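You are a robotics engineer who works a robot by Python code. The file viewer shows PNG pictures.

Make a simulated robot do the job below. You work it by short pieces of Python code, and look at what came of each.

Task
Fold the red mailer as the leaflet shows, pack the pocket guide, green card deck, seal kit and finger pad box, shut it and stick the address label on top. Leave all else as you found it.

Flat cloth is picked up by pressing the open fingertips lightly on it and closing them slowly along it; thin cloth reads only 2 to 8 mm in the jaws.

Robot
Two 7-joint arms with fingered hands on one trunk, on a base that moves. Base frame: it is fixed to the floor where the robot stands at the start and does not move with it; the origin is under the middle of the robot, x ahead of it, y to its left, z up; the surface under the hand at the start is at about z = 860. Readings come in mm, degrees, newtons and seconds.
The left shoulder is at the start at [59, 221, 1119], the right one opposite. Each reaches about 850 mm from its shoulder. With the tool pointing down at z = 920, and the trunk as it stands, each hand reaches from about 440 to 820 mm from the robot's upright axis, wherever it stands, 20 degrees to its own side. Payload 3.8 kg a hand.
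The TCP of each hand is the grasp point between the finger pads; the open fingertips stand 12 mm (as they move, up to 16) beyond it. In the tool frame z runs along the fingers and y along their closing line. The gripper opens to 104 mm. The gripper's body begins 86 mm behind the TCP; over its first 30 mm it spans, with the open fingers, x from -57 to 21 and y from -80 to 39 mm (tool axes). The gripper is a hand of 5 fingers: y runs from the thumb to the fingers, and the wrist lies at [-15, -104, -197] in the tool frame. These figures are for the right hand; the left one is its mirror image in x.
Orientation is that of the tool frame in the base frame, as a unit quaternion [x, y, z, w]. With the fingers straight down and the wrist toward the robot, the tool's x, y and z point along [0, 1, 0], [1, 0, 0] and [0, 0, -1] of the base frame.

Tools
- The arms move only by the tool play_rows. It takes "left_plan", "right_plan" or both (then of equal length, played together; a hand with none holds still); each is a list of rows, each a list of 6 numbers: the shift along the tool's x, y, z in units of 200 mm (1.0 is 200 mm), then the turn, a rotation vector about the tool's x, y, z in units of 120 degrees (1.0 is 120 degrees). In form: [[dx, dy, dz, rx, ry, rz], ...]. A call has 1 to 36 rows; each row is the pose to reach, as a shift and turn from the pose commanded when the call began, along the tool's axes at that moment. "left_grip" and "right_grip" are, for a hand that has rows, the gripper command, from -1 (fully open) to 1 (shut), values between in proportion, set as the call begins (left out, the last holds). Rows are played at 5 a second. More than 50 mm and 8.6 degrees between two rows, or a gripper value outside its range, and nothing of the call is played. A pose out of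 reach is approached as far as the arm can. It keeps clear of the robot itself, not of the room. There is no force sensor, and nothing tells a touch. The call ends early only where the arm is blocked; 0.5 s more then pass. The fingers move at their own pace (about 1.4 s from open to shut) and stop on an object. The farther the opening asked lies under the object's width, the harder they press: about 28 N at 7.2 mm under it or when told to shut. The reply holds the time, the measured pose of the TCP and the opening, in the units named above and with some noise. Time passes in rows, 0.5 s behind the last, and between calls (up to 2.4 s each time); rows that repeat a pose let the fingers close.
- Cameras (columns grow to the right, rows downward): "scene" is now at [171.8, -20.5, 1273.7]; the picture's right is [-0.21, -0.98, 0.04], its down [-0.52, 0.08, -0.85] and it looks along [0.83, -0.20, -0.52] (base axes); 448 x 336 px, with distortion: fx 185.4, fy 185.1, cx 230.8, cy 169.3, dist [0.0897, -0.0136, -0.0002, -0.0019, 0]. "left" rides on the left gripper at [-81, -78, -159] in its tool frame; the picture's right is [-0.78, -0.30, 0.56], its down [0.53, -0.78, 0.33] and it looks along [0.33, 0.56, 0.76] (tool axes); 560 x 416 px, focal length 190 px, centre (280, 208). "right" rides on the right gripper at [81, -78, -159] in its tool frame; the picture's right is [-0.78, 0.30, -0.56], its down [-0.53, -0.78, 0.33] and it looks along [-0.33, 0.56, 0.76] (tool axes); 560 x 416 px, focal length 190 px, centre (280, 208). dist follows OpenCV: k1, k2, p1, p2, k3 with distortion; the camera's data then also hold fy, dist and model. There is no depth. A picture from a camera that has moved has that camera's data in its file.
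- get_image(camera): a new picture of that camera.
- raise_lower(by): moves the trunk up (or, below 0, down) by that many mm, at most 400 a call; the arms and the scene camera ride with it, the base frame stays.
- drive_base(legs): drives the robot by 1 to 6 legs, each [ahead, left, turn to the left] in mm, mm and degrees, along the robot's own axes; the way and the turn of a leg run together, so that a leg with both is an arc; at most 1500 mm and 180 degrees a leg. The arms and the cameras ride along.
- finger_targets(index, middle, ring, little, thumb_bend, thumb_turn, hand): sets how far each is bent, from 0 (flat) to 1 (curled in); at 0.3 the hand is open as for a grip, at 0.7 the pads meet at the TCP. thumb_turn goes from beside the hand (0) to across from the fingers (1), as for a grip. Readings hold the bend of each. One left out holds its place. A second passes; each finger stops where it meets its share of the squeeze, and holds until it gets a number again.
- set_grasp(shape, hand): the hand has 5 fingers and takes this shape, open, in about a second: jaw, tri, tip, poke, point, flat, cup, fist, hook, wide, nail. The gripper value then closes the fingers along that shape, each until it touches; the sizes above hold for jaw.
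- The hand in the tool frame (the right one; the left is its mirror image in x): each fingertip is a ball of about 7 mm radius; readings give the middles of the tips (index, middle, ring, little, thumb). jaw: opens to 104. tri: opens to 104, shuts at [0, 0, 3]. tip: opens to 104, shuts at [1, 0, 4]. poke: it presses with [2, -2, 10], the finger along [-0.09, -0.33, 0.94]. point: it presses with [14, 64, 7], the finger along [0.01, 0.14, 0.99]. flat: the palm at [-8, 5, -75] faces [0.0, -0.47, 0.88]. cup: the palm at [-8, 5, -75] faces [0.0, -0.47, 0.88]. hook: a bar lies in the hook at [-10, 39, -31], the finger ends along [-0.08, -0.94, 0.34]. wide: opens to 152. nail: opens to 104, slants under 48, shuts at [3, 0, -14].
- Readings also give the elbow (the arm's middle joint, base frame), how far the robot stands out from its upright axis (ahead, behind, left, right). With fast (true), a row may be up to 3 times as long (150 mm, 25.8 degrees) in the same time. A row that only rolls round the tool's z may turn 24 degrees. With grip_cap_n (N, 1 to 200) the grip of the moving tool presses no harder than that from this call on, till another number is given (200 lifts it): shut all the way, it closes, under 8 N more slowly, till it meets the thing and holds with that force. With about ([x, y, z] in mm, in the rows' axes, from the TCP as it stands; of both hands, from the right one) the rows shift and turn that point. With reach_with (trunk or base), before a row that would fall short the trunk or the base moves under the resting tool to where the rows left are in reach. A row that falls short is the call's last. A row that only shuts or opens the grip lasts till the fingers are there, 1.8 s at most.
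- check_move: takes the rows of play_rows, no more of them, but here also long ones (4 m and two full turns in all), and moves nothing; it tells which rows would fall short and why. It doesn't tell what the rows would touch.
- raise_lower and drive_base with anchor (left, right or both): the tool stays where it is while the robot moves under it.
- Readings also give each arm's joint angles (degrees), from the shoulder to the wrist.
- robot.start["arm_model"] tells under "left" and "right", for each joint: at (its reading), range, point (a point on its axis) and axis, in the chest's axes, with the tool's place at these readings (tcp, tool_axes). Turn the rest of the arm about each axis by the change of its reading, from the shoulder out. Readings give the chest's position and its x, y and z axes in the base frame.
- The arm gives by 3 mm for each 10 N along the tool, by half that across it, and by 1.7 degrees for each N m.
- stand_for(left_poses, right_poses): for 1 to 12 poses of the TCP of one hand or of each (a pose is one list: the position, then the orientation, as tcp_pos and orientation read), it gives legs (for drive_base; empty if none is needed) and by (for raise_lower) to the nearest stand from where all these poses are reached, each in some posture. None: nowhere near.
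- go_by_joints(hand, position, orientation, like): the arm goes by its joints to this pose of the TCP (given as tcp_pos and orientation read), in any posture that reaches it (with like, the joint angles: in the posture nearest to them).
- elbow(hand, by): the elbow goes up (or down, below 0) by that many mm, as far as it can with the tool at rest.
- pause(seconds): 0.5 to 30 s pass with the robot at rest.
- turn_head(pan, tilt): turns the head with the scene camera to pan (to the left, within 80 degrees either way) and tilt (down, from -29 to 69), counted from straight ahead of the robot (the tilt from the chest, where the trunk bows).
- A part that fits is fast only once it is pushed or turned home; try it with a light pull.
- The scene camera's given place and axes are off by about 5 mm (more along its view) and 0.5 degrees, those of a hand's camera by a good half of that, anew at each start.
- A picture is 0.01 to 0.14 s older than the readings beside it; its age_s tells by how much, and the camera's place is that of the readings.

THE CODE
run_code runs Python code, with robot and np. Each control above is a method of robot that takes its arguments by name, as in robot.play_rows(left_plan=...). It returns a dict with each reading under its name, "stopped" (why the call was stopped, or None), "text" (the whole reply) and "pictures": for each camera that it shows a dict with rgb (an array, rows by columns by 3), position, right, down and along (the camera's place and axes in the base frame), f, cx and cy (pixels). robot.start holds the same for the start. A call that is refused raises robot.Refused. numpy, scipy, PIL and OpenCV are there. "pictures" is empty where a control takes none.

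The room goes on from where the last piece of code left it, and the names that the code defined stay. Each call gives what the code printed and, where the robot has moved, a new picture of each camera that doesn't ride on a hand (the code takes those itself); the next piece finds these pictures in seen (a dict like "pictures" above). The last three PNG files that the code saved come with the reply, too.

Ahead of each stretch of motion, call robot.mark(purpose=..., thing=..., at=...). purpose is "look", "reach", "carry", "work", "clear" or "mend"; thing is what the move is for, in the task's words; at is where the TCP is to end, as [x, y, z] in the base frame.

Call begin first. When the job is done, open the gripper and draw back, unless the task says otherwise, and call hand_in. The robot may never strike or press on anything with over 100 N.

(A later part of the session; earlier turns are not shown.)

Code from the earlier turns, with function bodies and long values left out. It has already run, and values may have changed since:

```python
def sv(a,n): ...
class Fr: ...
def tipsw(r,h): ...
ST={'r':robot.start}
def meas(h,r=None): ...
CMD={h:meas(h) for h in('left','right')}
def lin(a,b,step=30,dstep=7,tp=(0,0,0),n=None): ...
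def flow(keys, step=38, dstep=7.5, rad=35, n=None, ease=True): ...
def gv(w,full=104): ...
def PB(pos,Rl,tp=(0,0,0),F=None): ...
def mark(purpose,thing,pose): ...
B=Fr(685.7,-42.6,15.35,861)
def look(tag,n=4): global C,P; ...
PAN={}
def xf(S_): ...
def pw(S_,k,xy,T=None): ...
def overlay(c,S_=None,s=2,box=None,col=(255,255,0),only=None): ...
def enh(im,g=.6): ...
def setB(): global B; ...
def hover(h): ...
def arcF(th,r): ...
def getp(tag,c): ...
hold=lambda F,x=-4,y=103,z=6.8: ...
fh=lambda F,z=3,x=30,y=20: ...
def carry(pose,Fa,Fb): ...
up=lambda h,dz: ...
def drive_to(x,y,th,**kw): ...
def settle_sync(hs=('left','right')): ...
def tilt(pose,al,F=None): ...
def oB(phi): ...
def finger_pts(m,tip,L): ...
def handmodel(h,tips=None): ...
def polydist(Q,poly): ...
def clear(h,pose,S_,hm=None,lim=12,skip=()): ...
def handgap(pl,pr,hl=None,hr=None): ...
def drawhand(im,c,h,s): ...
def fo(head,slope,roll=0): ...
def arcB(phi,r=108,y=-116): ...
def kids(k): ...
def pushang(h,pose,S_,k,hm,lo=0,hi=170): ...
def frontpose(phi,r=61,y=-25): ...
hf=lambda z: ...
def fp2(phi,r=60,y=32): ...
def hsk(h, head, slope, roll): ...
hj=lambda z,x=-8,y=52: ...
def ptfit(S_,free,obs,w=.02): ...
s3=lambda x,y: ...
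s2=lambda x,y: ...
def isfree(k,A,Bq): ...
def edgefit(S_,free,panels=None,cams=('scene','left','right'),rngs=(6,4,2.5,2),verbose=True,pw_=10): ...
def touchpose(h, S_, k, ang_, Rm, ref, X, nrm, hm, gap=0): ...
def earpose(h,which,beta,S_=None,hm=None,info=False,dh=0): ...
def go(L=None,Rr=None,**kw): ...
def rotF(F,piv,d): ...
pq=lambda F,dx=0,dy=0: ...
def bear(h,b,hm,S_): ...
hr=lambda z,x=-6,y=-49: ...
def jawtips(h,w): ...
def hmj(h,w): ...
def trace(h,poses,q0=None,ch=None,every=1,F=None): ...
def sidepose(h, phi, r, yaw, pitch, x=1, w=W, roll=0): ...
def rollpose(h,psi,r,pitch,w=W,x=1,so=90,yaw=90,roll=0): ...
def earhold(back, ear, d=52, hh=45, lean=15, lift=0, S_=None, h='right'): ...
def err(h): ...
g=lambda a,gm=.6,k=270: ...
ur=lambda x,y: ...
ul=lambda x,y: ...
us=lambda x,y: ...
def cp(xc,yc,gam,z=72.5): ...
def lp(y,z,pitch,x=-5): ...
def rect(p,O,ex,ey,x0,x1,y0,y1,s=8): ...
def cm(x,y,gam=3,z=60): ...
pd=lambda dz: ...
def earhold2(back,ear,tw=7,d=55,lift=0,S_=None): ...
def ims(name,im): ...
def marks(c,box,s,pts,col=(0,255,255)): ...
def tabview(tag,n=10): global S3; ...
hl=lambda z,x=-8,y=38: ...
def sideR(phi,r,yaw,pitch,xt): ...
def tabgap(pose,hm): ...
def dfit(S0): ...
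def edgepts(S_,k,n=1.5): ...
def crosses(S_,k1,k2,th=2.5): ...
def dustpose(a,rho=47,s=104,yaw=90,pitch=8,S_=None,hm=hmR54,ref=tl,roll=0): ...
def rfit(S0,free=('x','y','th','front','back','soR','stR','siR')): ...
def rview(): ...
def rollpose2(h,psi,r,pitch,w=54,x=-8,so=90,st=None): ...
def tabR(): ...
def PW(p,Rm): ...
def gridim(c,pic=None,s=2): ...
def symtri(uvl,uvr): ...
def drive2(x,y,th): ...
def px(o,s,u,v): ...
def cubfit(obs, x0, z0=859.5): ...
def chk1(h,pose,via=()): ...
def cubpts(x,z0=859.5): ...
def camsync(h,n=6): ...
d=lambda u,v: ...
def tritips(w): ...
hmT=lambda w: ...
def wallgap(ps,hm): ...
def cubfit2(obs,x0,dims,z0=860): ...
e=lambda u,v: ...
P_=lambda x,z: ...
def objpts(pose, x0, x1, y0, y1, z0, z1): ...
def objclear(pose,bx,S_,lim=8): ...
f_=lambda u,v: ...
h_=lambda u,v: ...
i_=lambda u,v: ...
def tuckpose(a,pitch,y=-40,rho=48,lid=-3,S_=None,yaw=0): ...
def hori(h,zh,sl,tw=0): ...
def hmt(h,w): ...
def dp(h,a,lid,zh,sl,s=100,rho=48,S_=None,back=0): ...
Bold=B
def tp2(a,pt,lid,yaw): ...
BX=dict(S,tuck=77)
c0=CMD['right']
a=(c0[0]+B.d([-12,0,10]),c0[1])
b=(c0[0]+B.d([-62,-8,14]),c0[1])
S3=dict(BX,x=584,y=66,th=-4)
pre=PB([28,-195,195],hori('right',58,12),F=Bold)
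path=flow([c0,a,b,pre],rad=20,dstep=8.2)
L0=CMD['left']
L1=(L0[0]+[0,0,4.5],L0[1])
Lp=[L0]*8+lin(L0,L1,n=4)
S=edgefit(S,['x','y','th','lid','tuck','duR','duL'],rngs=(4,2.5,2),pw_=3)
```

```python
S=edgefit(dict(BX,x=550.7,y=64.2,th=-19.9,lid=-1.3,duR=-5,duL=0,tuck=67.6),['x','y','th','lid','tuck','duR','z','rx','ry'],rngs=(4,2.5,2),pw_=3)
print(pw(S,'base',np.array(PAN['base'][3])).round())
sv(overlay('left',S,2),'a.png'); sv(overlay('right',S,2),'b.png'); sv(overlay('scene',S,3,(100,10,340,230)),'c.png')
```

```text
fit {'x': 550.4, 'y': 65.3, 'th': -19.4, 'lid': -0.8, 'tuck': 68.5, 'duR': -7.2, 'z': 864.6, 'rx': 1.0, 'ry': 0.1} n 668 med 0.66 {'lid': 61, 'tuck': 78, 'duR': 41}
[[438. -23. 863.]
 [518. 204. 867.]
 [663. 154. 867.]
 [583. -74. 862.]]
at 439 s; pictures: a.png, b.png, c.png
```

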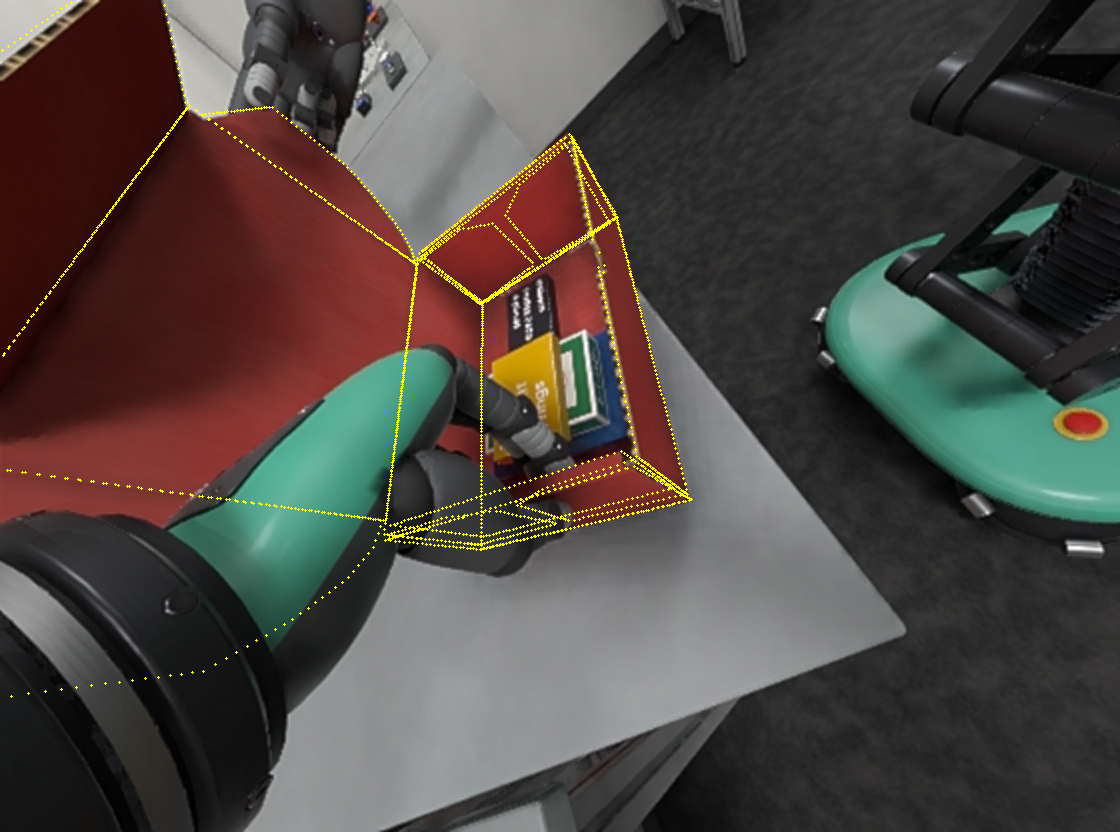

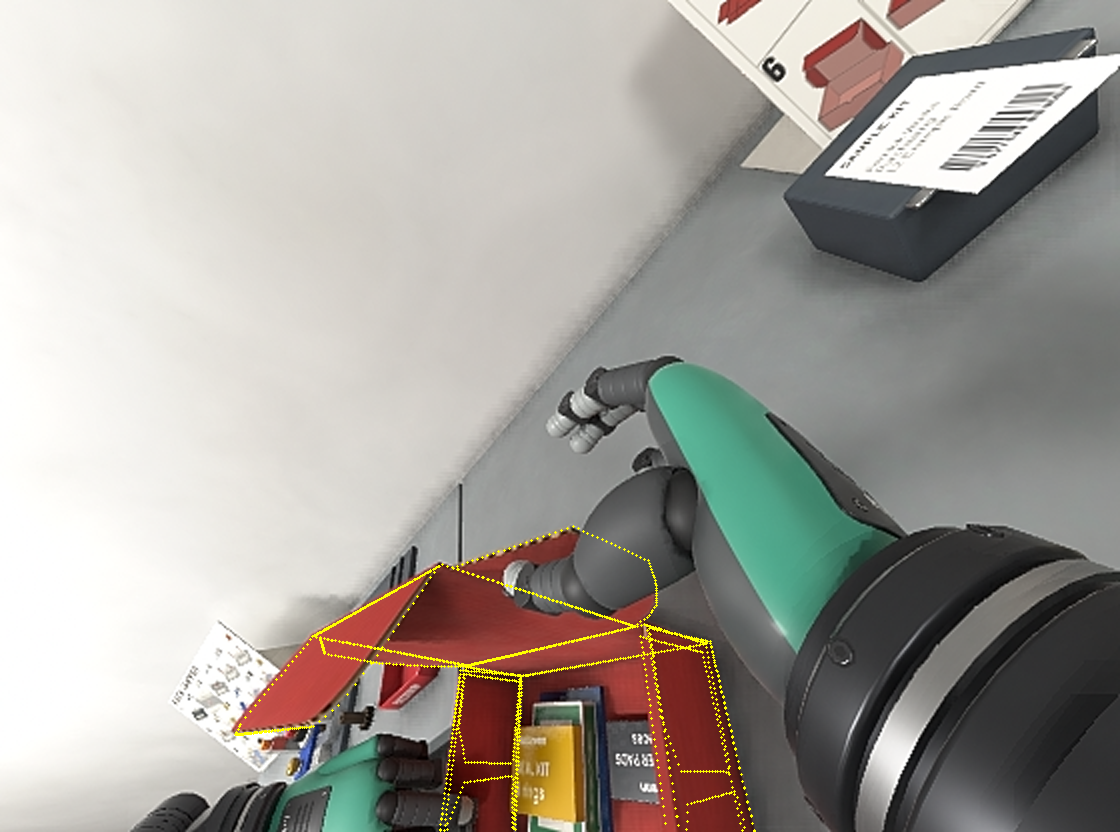

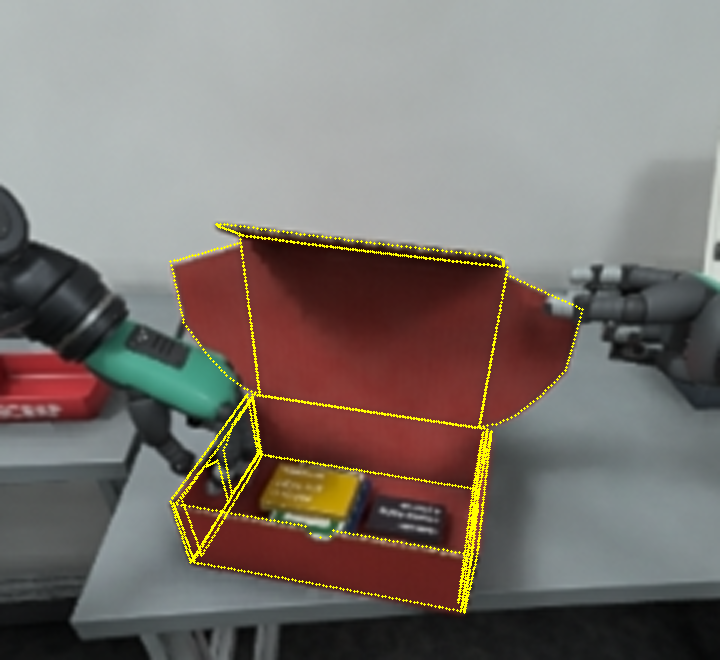

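```python
BX=dict(S,z=862,rx=0,ry=0); setB()
Bt=Fr(598,62,-4.3,860)
L0=CMD['left']; tgt=(Bt.w(B.l(L0[0]))-[0,0,2.5],Bt.R@B.R.T@L0[1])
for t in np.linspace(0,1,6):
    S_=dict(BX,x=BX['x']+t*(598-BX['x']),y=BX['y']+t*(62-BX['y']),th=BX['th']+t*(-4.3-BX['th'])); print(clear('right',meas('right'),S_,lim=25))
mark('mend','red mailer',tgt)
go(flow([L0,tgt],step=6,dstep=2.2),None)
look('k9')
S=edgefit(dict(BX,x=598,y=62,th=-4.3),['x','y','th','lid','tuck','duR'],rngs=(8,6,4,2.5,2),pw_=3)
sv(overlay('left',S,2),'a.png'); sv(overlay('right',S,2),'b.png'); sv(overlay('scene',S,3,(100,10,340,230)),'c.png')
```

```text
{'duR': ('thumb3', 9)}
{}
{'duR': ('middle3', 18)}
{'duR': ('middle3', 18)}
{}
{}
left tcp [-12.2 112.4  62.4] err [ 2.7 -1.3  1.9] ang 0.3 w 2.8 q [ 70  36 -46  86  86 -83 -38] el [-350.  291.  153.]
    tips [[-13.2, 106.1, 59.6], [0.8, 109.2, 58.9], [7.6, 127.9, 128.3], [16.8, 136.0, 132.9], [-12.7, 125.0, 59.3]] bend [0.71, 0.69, 1.0, 1.0, 0.68, 1.0]
right tcp [ 114.9 -168.1  198.3] err [ 0.6 -1.3  3.3] ang 0.4 w 68.5 q [ 50  71 -41 117  38 -24 134] el [-251. -577.  185.]
    tips [[155.4, -174.3, 199.3], [152.4, -174.9, 182.3], [89.8, -221.0, 181.1], [84.6, -228.4, 171.2], [77.4, -154.8, 205.3]] bend [0.44, 0.45, 0.95, 0.96, 0.43, 0.99]
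t 441.4 stopped None chest [26.6, 101.7, 1124.7]
fit {'x': 599.5, 'y': 59.3, 'th': -4.9, 'lid': -0.7, 'tuck': 68.5, 'duR': -4.8} n 611 med 0.55 {'lid': 20, 'tuck': 39, 'duR': 55}
at 441 s; pictures: scene, a.png, b.png, c.png
```

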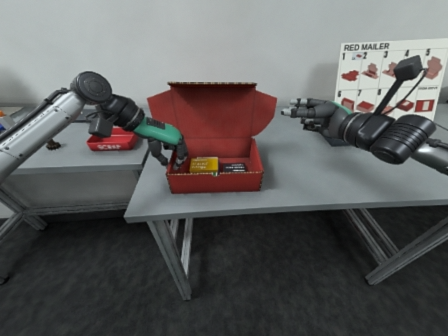

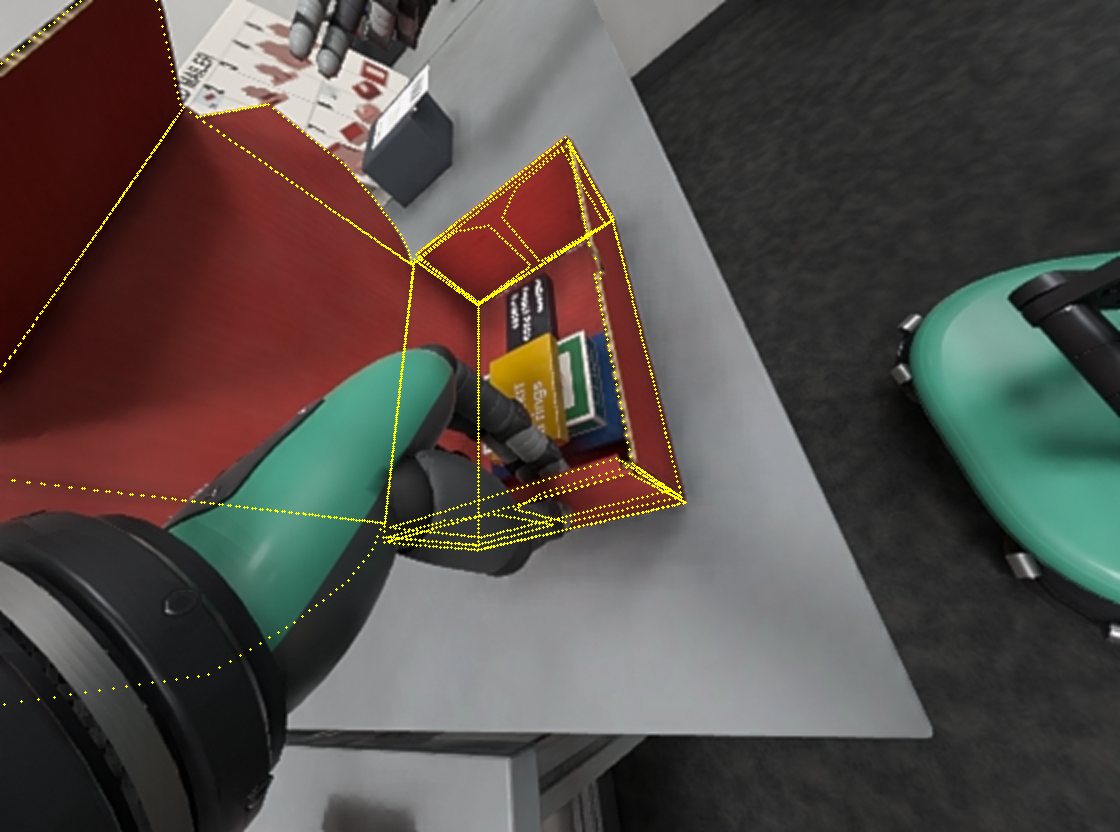

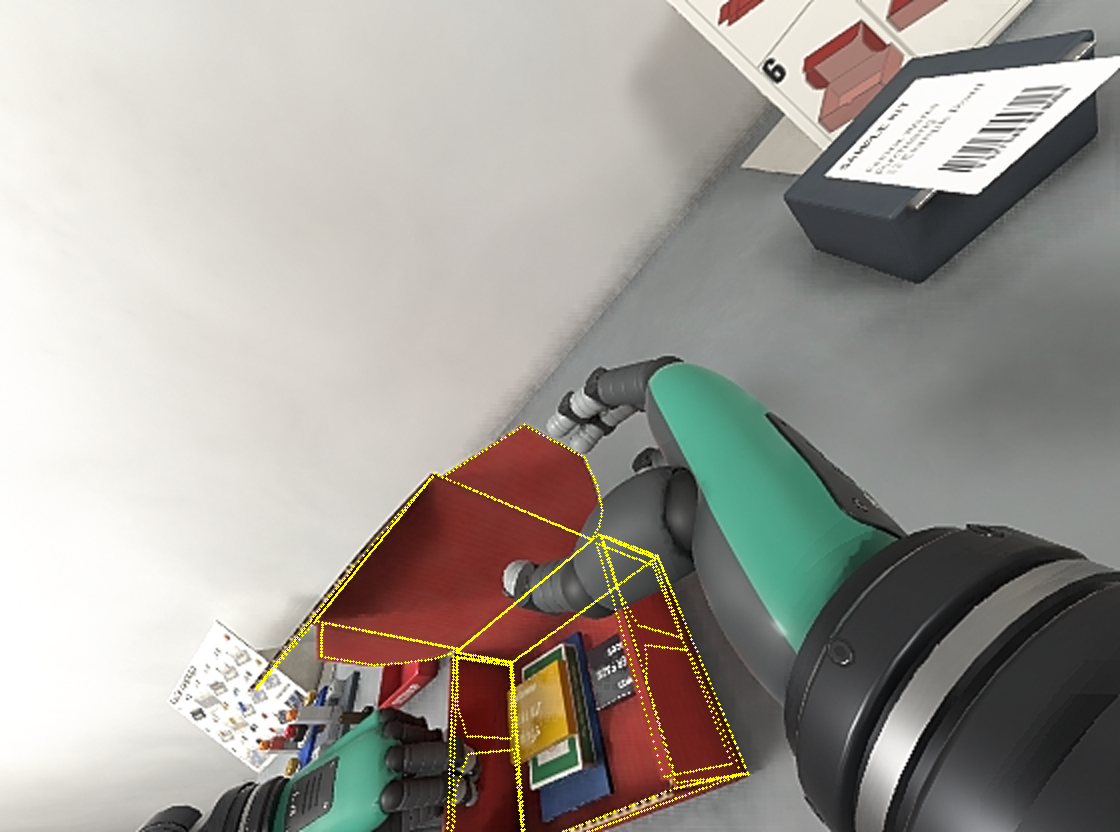

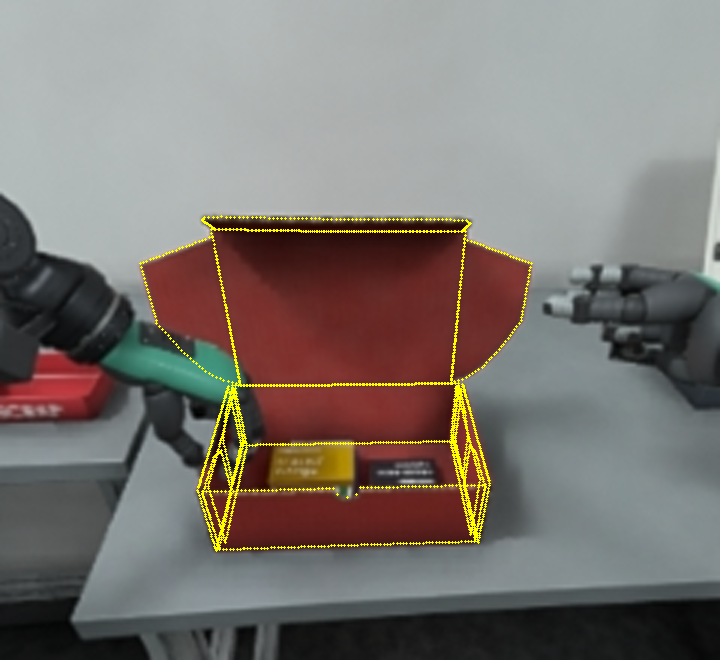

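```python
BX=dict(S); setB(); print({k:round(BX[k],1) for k in('x','y','th','lid','tuck','duR','duL')})
seqA=[(4,-1,76,6),(20,-1,56,6),(38,-1,44,6),(58,-1,35,6),(78,-1,29,6),(99,-1,24,6)]
seqB=[(99,10,24,10),(97,22,25,14),(94,34,27,17),(92,45,29,19)]
for k in seqA+seqB:
    p=dp('right',*k); pl=dp('left',*k); S2=dict(BX,duR=k[0],duL=k[0],lid=k[1])
    print(k,B.l(p[0]).round(),clear('right',p,S2,hmt('right',6),lim=18,skip=('duR',)),handgap(pl,p,hmt('left',6),hmt('right',6)))
pR=dp('right',*seqA[0]); pL=dp('left',*seqA[0])
L0=CMD['left']; L1=(L0[0]+B.d([0,3,48]),L0[1]); L2=PB([8,205,165],hori('left',70,30)); L3=PB([74,203,178],hori('left',76,8))
pathL=flow([L0,L1,L2,L3,pL],rad=22,dstep=8.2)
R3=PB([74,-203,178],hori('right',74,8))
pathR=flow([CMD['right'],R3,pR],rad=22,n=10)
for h,ps in(('left',pathL),('right',pathR)):
    for p in ps:
        c=clear(h,p,BX,hmt(h,56),lim=12); 
        if c: print(h,B.l(p[0]).round(),c)
print(len(pathL))
q=trace('left',pathL+[dp('left',*k) for k in seqA+seqB],every=4)
q=trace('right',pathR+[dp('right',*k) for k in seqA+seqB],every=4)
```

```text
{'x': 599.5, 'y': 59.3, 'th': -4.9, 'lid': -0.7, 'tuck': 68.5, 'duR': -4.8, 'duL': 0}
(4, -1, 76, 6) [  84. -161.  177.] {} ('thumb3', 'thumb3', 294)
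(20, -1, 56, 6) [  70. -158.  178.] {} ('thumb3', 'thumb3', 282)
(38, -1, 44, 6) [  56. -151.  179.] {} ('thumb3', 'thumb3', 265)
(58, -1, 35, 6) [  44. -138.  180.] {} ('wrist', 'wrist', 228)
(78, -1, 29, 6) [  37. -123.  180.] {} ('wrist', 'wrist', 150)
(99, -1, 24, 6) [  36. -105.  180.] {} ('wrist', 'wrist', 76)
(99, 10, 24, 10) [  17. -105.  171.] {} ('wrist', 'wrist', 76)
(97, 22, 25, 14) [  -1. -107.  157.] {} ('wrist', 'wrist', 87)
(94, 34, 27, 17) [ -16. -109.  139.] {} ('wrist', 'wrist', 108)
(92, 45, 29, 19) [ -25. -111.  120.] {'tuck': ('thumb1', 14), 'soR': ('little2', 16), 'stR': ('little2', 16)} ('wrist', 'wrist', 127)
23
0 [-35. 117.  77.] [ 74  39 -49  87  90 -81 -37] e 0.0 el [-314.  382.  168.]
4 [-27. 135. 119.] [ 77  44 -50  83 102 -76 -20] e 0.0 el [-326.  405.  187.]
8 [-17. 155. 132.] [ 66  48 -39  85 104 -69   3] e 0.0 el [-354.  422.  161.]
12 [ -7. 175. 146.] [ 53  51 -26  92  99 -60  32] e 0.0 el [-390.  435.  132.]
16 [  3. 196. 159.] [ 41  54 -18 102  88 -51  70] e 0.0 el [-425.  448.  121.]
20 [ 66. 202. 176.] [ 42  40 -13  89  90 -43  55] e 0.0 el [-394.  398.   80.]
24 [ 70. 158. 178.] [ 34  26 -10 106  35 -39  91] e 0.0 el [-407.  339.   26.]
28 [ 36. 105. 180.] [ 28   0 -22 116 -38 -60 122] e 0.0 el [-422.  203.  -11.]
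32 [-25. 111. 120.] [ 18   4 -22 129 -26 -70 113] e 0.0 el [-473.  226.  -28.]
0 [  24. -189.  194.] [ 44  67 -33 115  44 -25 124] e 0.0 el [-435. -487.  163.]
4 [  60. -199.  182.] [ 50  60 -37  98  93 -19  71] e 0.0 el [-408. -470.  149.]
8 [  83. -167.  177.] [ 46  42 -23  89  93 -31  54] e 0.0 el [-375. -411.   91.]
12 [  56. -151.  179.] [ 28  14  -9 116   4 -47 104] e 0.0 el [-416. -294.   -3.]
16 [  17. -105.  171.] [ 26   1 -24 120 -38 -67 120] e 0.0 el [-425. -216.  -15.]
19 [ -25. -111.  120.] [ 17   4 -22 129 -28 -71 114] e 0.0 el [-469. -233.  -28.]
at 441 s; pictures: none, as the robot has not moved
```

```python
pathL=[L0]+pathL; pathR=flow([CMD['right'],R3,pR],rad=22,n=12); pathR=[CMD['right']]*(len(pathL)-len(pathR))+pathR
mark('reach','dust flaps',pL)
go(pathL,pathR,lg=gv(56),rg=gv(56))
look('k10')
S=edgefit(BX,['x','y','th','lid','tuck','duR','duL'],pw_=3)
sv(overlay('left',S,2),'a.png'); sv(overlay('right',S,2),'b.png'); sv(overlay('scene',S,3,(100,10,340,230)),'c.png')
```

```text
left tcp [ 86.8 159.9 177. ] err [ 2.4 -1.4  0.1] ang 0.4 w 55.7 q [ 49  39 -25  86  96 -32  49] el [-375.  392.   92.]
    tips [[122.3, 164.3, 182.3], [121.1, 163.8, 165.2], [64.4, 212.6, 154.0], [62.4, 218.1, 142.7], [51.9, 148.2, 180.0]] bend [0.48, 0.48, 0.95, 0.96, 0.5, 1.0]
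right tcp [  82.7 -160.2  178.4] err [-1.7  1.2  1.5] ang 0.5 w 55.5 q [ 63  56 -53  90 122 -15  42] el [-370. -450.  162.]
    tips [[118.4, -164.6, 184.0], [115.9, -164.9, 166.0], [60.0, -211.4, 154.8], [54.6, -218.1, 143.4], [48.7, -148.6, 181.7]] bend [0.49, 0.49, 0.95, 0.96, 0.49, 1.0]
t 448.0 stopped None chest [26.6, 102.1, 1123.7]
fit {'x': 598.8, 'y': 59.1, 'th': -4.7, 'lid': -1.8, 'tuck': 70.0, 'duR': -3.7, 'duL': 3.9} n 599 med 0.52 {'lid': 45, 'tuck': 27, 'duL': 39, 'duR': 44}
at 448 s; pictures: scene, a.png, b.png, c.png
```

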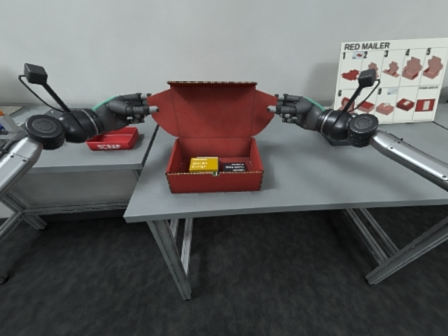

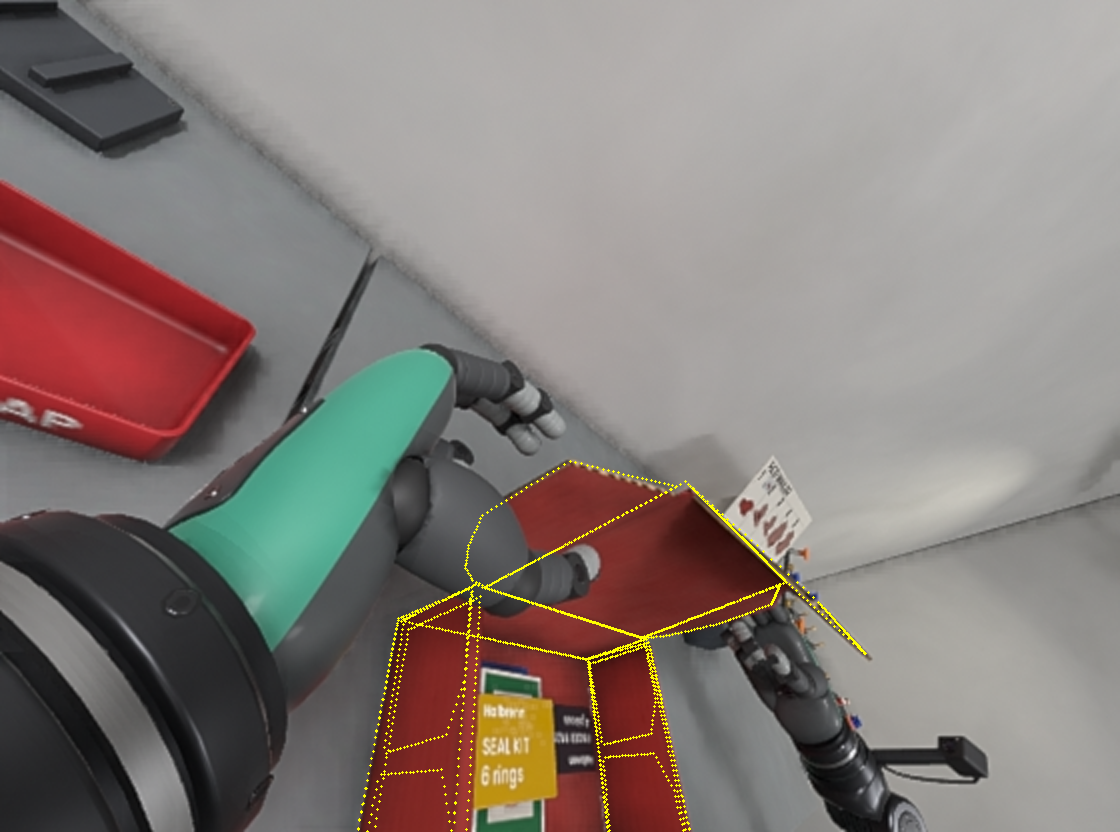

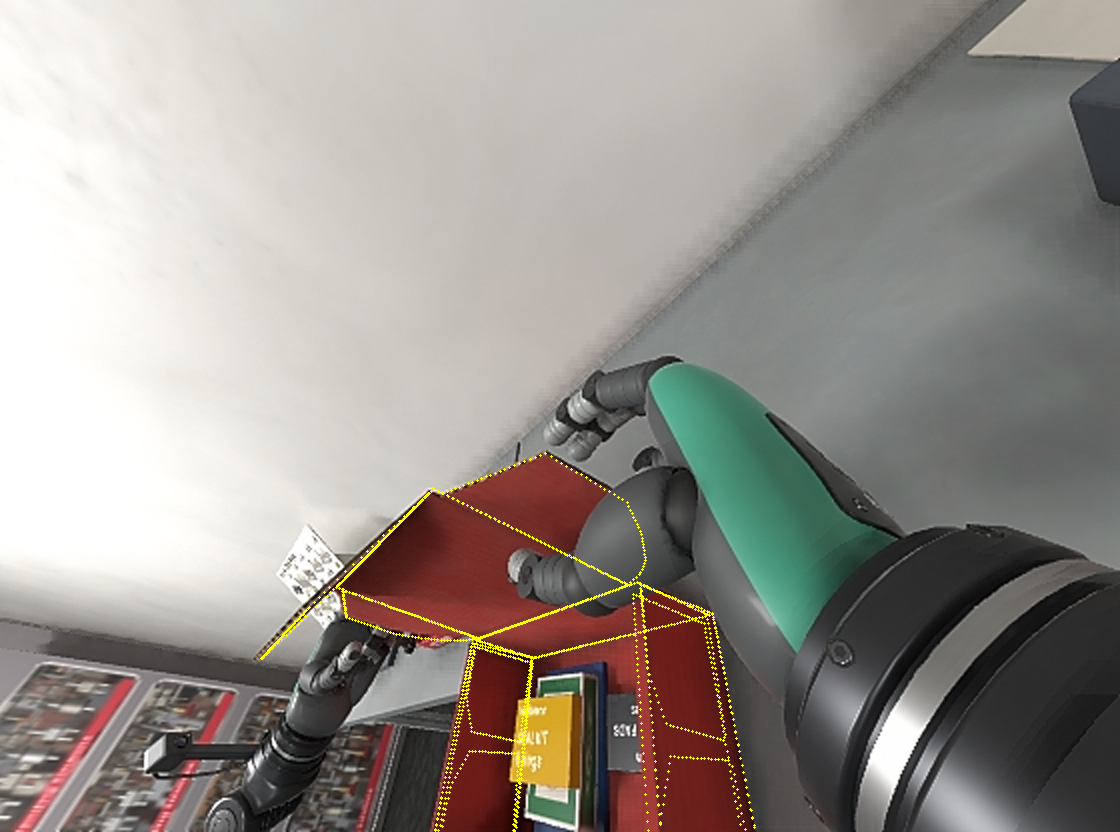

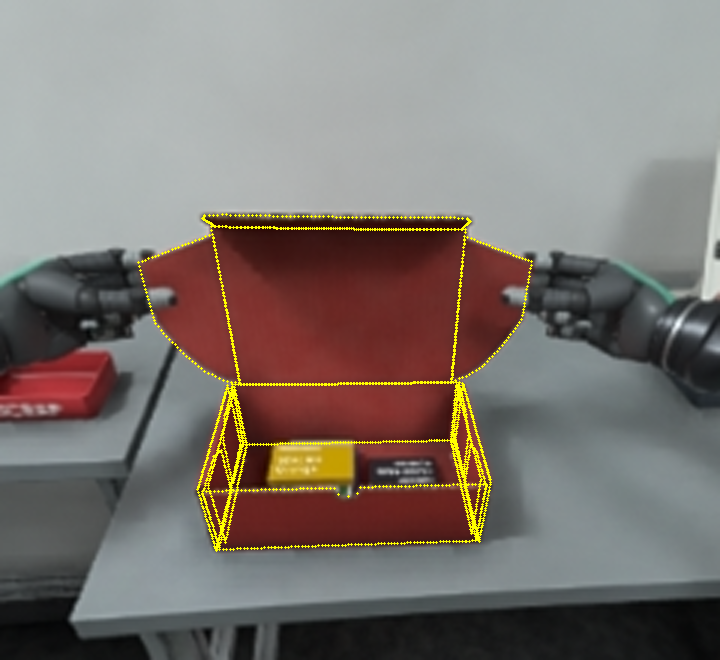

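```python
def seqpath(h,seq,n,**kw): return flow([CMD[h]]+[dp(h,*k,**kw) for k in seq],n=n,rad=6,step=12)
mark('work','dust flaps',dp('left',*seqA[-1]))
go([CMD['left']],[CMD['right']],lg=1,rg=1,grip_cap_n=17,quiet=True)
print(ST['r']['left_grip_width'],ST['r']['right_grip_width'])
go(seqpath('left',seqA[1:4],8),seqpath('right',seqA[1:4],8))
look('k11')
S=edgefit(dict(BX,duR=55,duL=55),['x','y','th','lid','tuck','duR','duL'],pw_=3)
for h,k in(('left','duL'),('right','duR')):
    T=xf(S)[k]; print(h,((tipsw(ST['r'],h)-T[1])@T[0]).round(1)[[0,1,4]].tolist())
sv(overlay('left',S,2),'a.png'); sv(overlay('right',S,2),'b.png'); sv(overlay('scene',S,3,(100,10,340,230)),'c.png')
```

```text
0.0 0.0
left tcp [ 46.2 139.6 181.3] err [2.  1.3 1.5] ang 0.4 w 0.0 q [ 30  16 -18 118 -14 -54 120] el [-417.  288.    1.]
    tips [[51.9, 139.6, 186.6], [50.8, 139.5, 172.7], [-12.6, 174.2, 163.0], [-18.5, 174.2, 151.3], [42.5, 131.0, 180.3]] bend [0.71, 0.71, 1.0, 1.0, 0.67, 1.0]
right tcp [  43.5 -143.5  182.2] err [-0.7 -5.1  2.4] ang 0.7 w 0.0 q [ 29  16 -18 120 -15 -56 122] el [-411. -296.   -1.]
    tips [[49.7, -144.0, 189.5], [46.9, -145.8, 173.6], [-14.8, -176.7, 162.8], [-20.7, -179.1, 150.8], [40.4, -133.8, 182.3]] bend [0.7, 0.71, 1.0, 1.0, 0.68, 1.0]
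t 453.8 stopped None chest [26.7, 101.9, 1123.7]
fit {'x': 591.2, 'y': 43.1, 'th': -1.2, 'lid': -2.9, 'tuck': 69.8, 'duR': 70.2, 'duL': 36.5} n 395 med 0.33 {'lid': 8, 'tuck': 31, 'duL': 21, 'duR': 26}
left [[259.5, 157.5, -6.9], [245.5, 157.3, -7.3], [252.2, 156.7, 5.2]]
right [[260.2, -157.6, -5.1], [244.0, -159.3, -6.2], [252.1, -161.3, 7.7]]
at 454 s; pictures: scene, a.png, b.png, c.png
```

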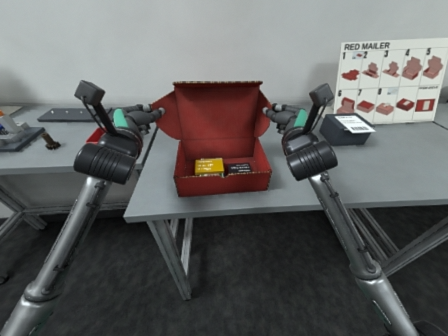

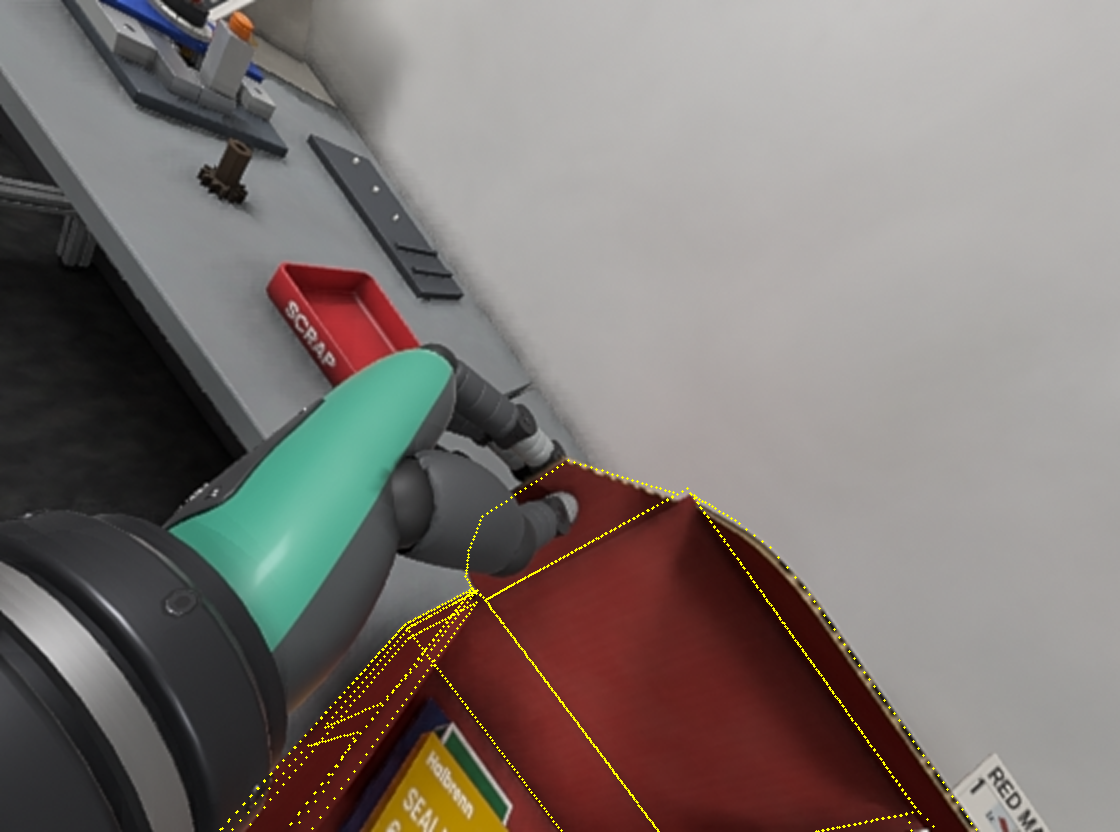

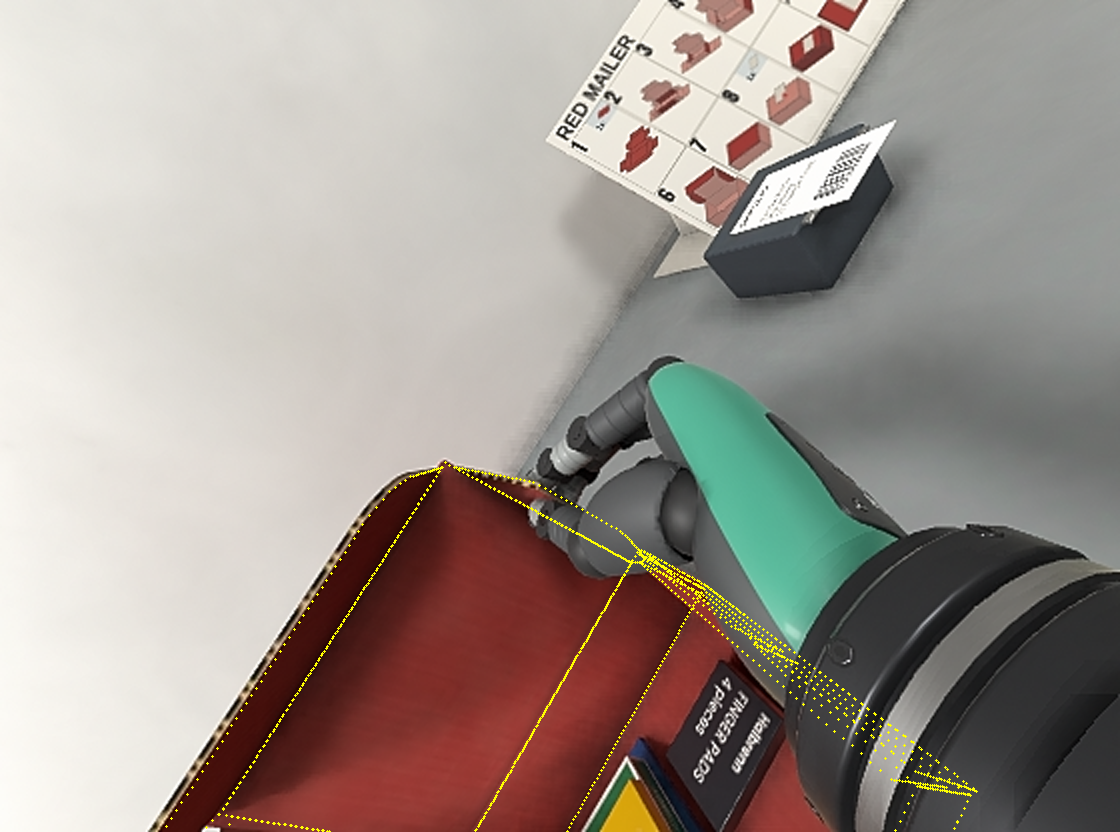

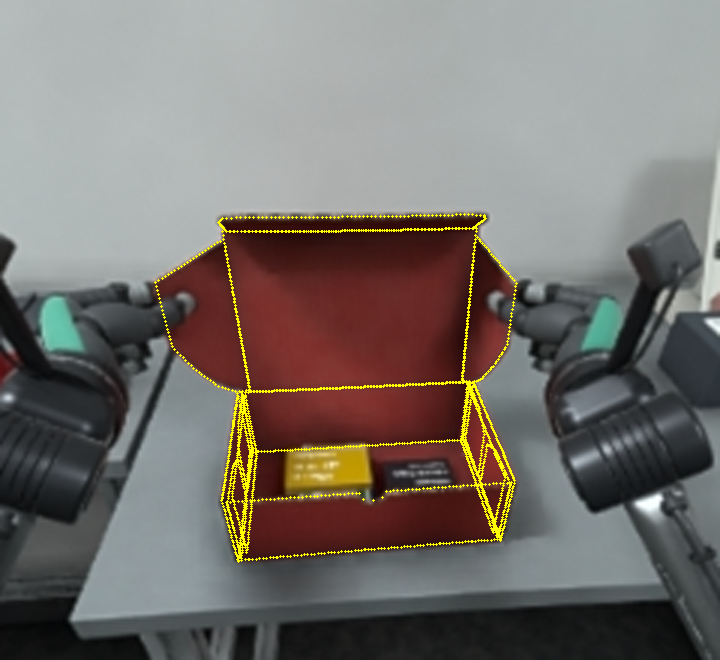

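```python
BX=dict(S); setB()
def pinchstate(h,S_):
    k='duR' if h=='right' else 'duL'; T=xf(S_)[k]; X=tipsw(ST['r'],h); Q=(X-T[1])@T[0]; m=(Q[:2].mean(0)+Q[4])/2
    return m[0]-151.5,abs(m[1])-109.5
def dpo(h,S_):
    s_,r_=pinchstate(h,S_); k='duR' if h=='right' else 'duL'
    X0=pw(S_,k,np.array([151.5+s_,(-1 if h=='right' else 1)*(109.5+r_),-1.3])); off=CMD[h][0]+CMD[h][1]@np.array([0,0,4.])-X0
    print(h,'s %.1f rho %.1f'%(s_,r_),'off',(off@B.R).round(1))
    def f(a,lid,zh,sl):
        p=dp(h,a,lid,zh,sl,s=s_,rho=r_,S_=S_); return (p[0]+off,p[1])
    return f
fL=dpo('left',BX); fR=dpo('right',BX); l0=BX['lid']
pl=flow([CMD['left'],fL(50,l0,27,6),fL(63,l0,24,6),fL(76,l0,24,6)],step=8,rad=5)
for p in pl: print(B.l(p[0]).round(),handgap(p,CMD['right']))
mark('work','dust flaps',pl[-1])
go(pl,None)
look('k12')
S=edgefit(dict(BX,duR=74,duL=70),['x','y','th','lid','tuck','duR','duL'],pw_=3)
for h,k in(('left','duL'),('right','duR')):
    T=xf(S)[k]; print(h,((tipsw(ST['r'],h)-T[1])@T[0]).round(1)[[0,1,4]].tolist())
sv(overlay('left',S,2),'a.png'); sv(overlay('right',S,2),'b.png'); sv(overlay('scene',S,3,(100,10,340,230)),'c.png')
```

```text
left s 100.8 rho 47.5 off [ 0.3  0.5 -0.5]
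right s 100.6 rho 50.3 off [ 2.5  5.3 -2.4]
[ 59. 149. 180.] ('wrist', 'wrist', 214)
[ 54. 145. 180.] ('wrist', 'wrist', 187)
[ 50. 139. 181.] ('wrist', 'wrist', 165)
[ 46. 133. 181.] ('wrist', 'wrist', 153)
[ 43. 127. 182.] ('wrist', 'wrist', 147)
[ 42. 124. 182.] ('wrist', 'wrist', 144)
left tcp [ 44.5 126.4 181.2] err [ 2.4  2.  -0.6] ang 0.4 w 0.0 q [ 36  13 -33 117 -37 -74 136] el [-364.  309.    9.]
    tips [[48.4, 125.5, 188.9], [49.0, 126.8, 173.3], [-20.0, 149.5, 163.7], [-25.8, 148.6, 152.0], [43.6, 114.6, 180.8]] bend [0.71, 0.71, 1.0, 1.0, 0.67, 1.0]
right tcp [  42.  -129.4  182.4] err [-1.3 -4.8  2.6] ang 0.7 w 0.0 q [ 29  16 -18 120 -15 -56 122] el [-421. -251.   -0.]
    tips [[47.8, -129.4, 191.2], [45.3, -131.9, 173.8], [-18.3, -158.8, 163.0], [-24.3, -160.8, 151.0], [39.6, -119.5, 182.5]] bend [0.7, 0.71, 1.0, 1.0, 0.68, 1.0]
t 455.5 stopped None chest [26.7, 102.0, 1124.0]
fit {'x': 592.0, 'y': 41.8, 'th': -1.6, 'lid': -2.8, 'tuck': 69.1, 'duR': 72.2, 'duL': 75.2} n 324 med 0.35 {'lid': 10, 'tuck': 43, 'duL': 23, 'duR': 25}
left [[259.6, 157.3, -5.7], [244.1, 155.5, -7.5], [251.0, 158.3, 5.9]]
right [[261.9, -157.1, -4.0], [244.3, -158.5, -6.1], [252.4, -161.0, 7.7]]
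at 456 s; pictures: scene, a.png, b.png, c.png
```

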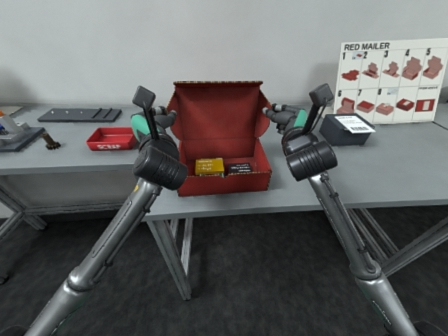

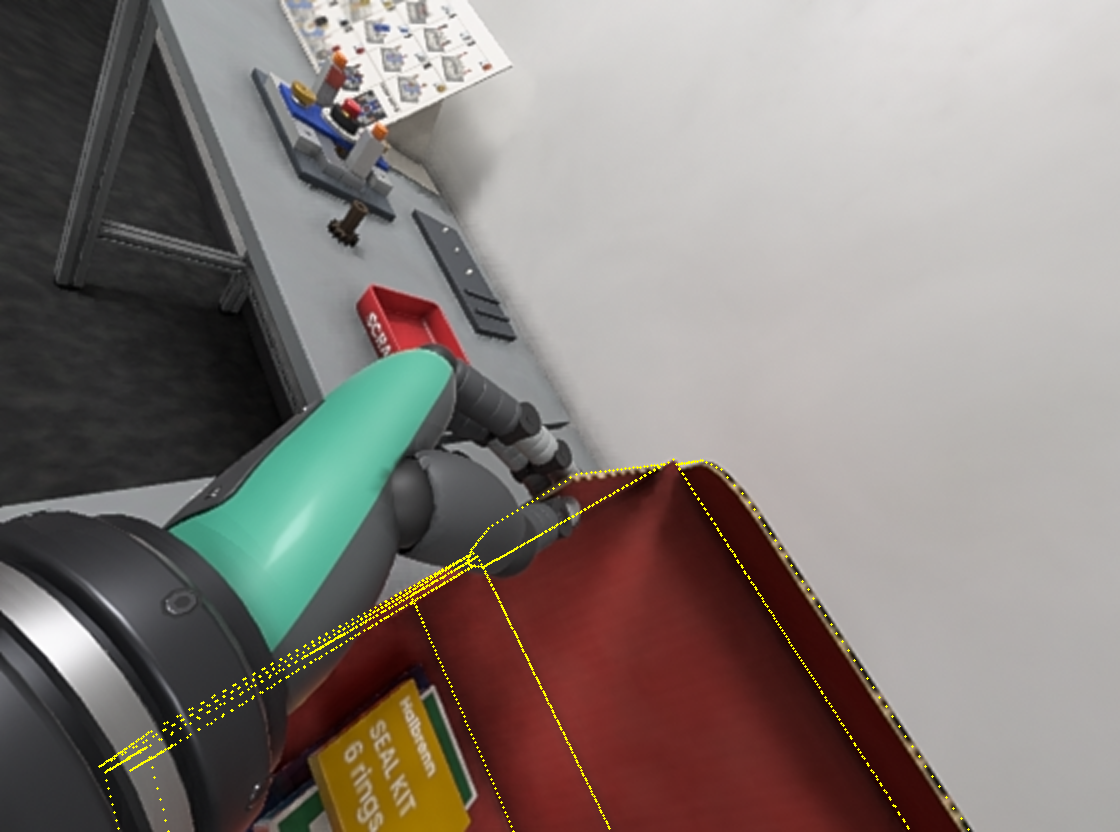

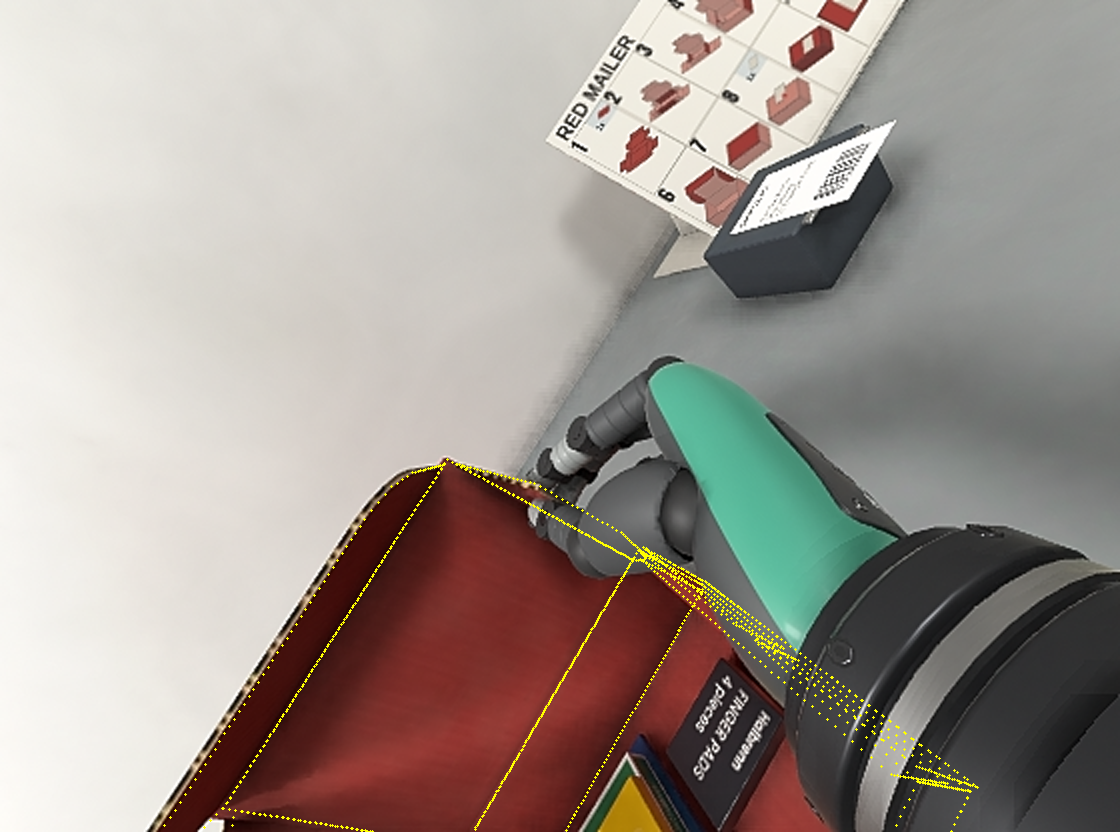

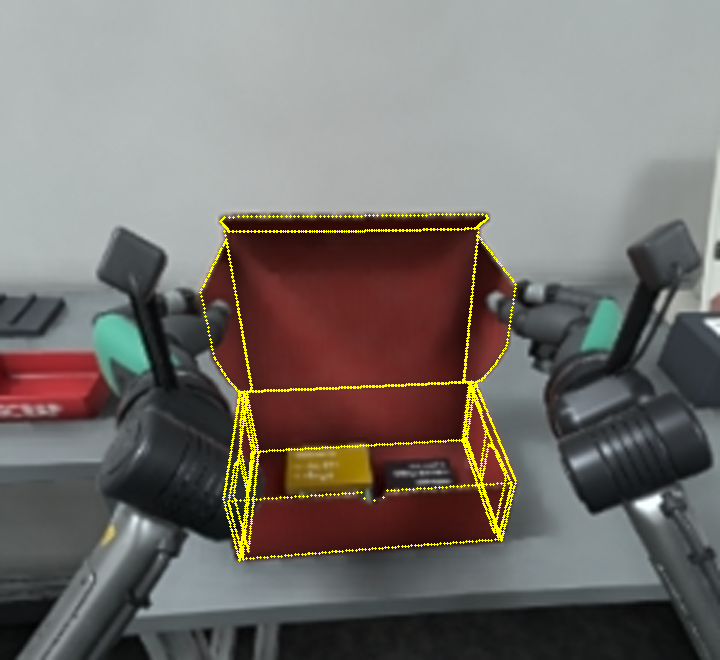

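```python
BX=dict(S); setB(); fL=dpo('left',BX); fR=dpo('right',BX); l0=BX['lid']
pl=flow([CMD['left'],fL(87,l0,24,6),fL(100,l0,24,6)],step=8,rad=5,n=5)
pr=flow([CMD['right'],fR(86,l0,25,6),fR(100,l0,23,6)],step=8,rad=5,n=5)
print(handgap(pl[-1],pr[-1]))
mark('work','dust flaps',pl[-1])
go(pl,pr)
look('k13')
S=edgefit(dict(BX,duR=98,duL=98),['x','y','th','lid','tuck','duR','duL'],pw_=3)
for h,k in(('left','duL'),('right','duR')):
    T=xf(S)[k]; print(h,((tipsw(ST['r'],h)-T[1])@T[0]).round(1)[[0,1,4]].tolist())
sv(overlay('left',S,3,(140,170,460,416)),'a.png'); sv(overlay('right',S,3,(100,170,420,416)),'b.png'); sv(overlay('scene',S,4,(130,50,310,220)),'c.png')
```

```text
left s 99.9 rho 47.8 off [-0.8  1.4  0.5]
right s 101.3 rho 49.9 off [ 2.8  5.1 -3. ]
('wrist', 'wrist', 67)
left tcp [ 41.7 111.8 182.6] err [2.8 6.3 0.7] ang 1.5 w 0.0 q [ 39  13 -37 115 -38 -77 139] el [-358.  307.   16.]
    tips [[47.6, 112.0, 189.9], [46.3, 113.8, 174.0], [-23.0, 133.7, 164.7], [-28.8, 132.7, 153.0], [39.9, 100.1, 182.0]] bend [0.71, 0.71, 1.0, 1.0, 0.67, 1.0]
right tcp [  38.1 -109.2  181.7] err [ -2.5 -10.6   1.6] ang 1.9 w 0.0 q [ 32  13 -26 118 -32 -67 131] el [-407. -235.    3.]
    tips [[45.0, -111.3, 191.4], [43.2, -113.2, 172.8], [-26.3, -128.6, 162.9], [-32.6, -129.8, 150.9], [36.9, -99.4, 183.3]] bend [0.67, 0.7, 1.0, 1.0, 0.68, 1.0]
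t 456.9 stopped None chest [26.7, 101.9, 1123.9]
fit {'x': 593.5, 'y': 43.0, 'th': -2.2, 'lid': -1.3, 'tuck': 66.5, 'duR': 94.1, 'duL': 93.7} n 205 med 0.36 {'lid': 28, 'tuck': 35, 'duL': 12, 'duR': 15}
left [[261.6, 153.3, -4.6], [245.6, 153.3, -6.4], [253.1, 160.9, 6.9]]
right [[263.0, -153.2, -5.6], [244.3, -153.4, -7.6], [254.3, -161.6, 5.6]]
at 457 s; pictures: scene, a.png, b.png, c.png
```

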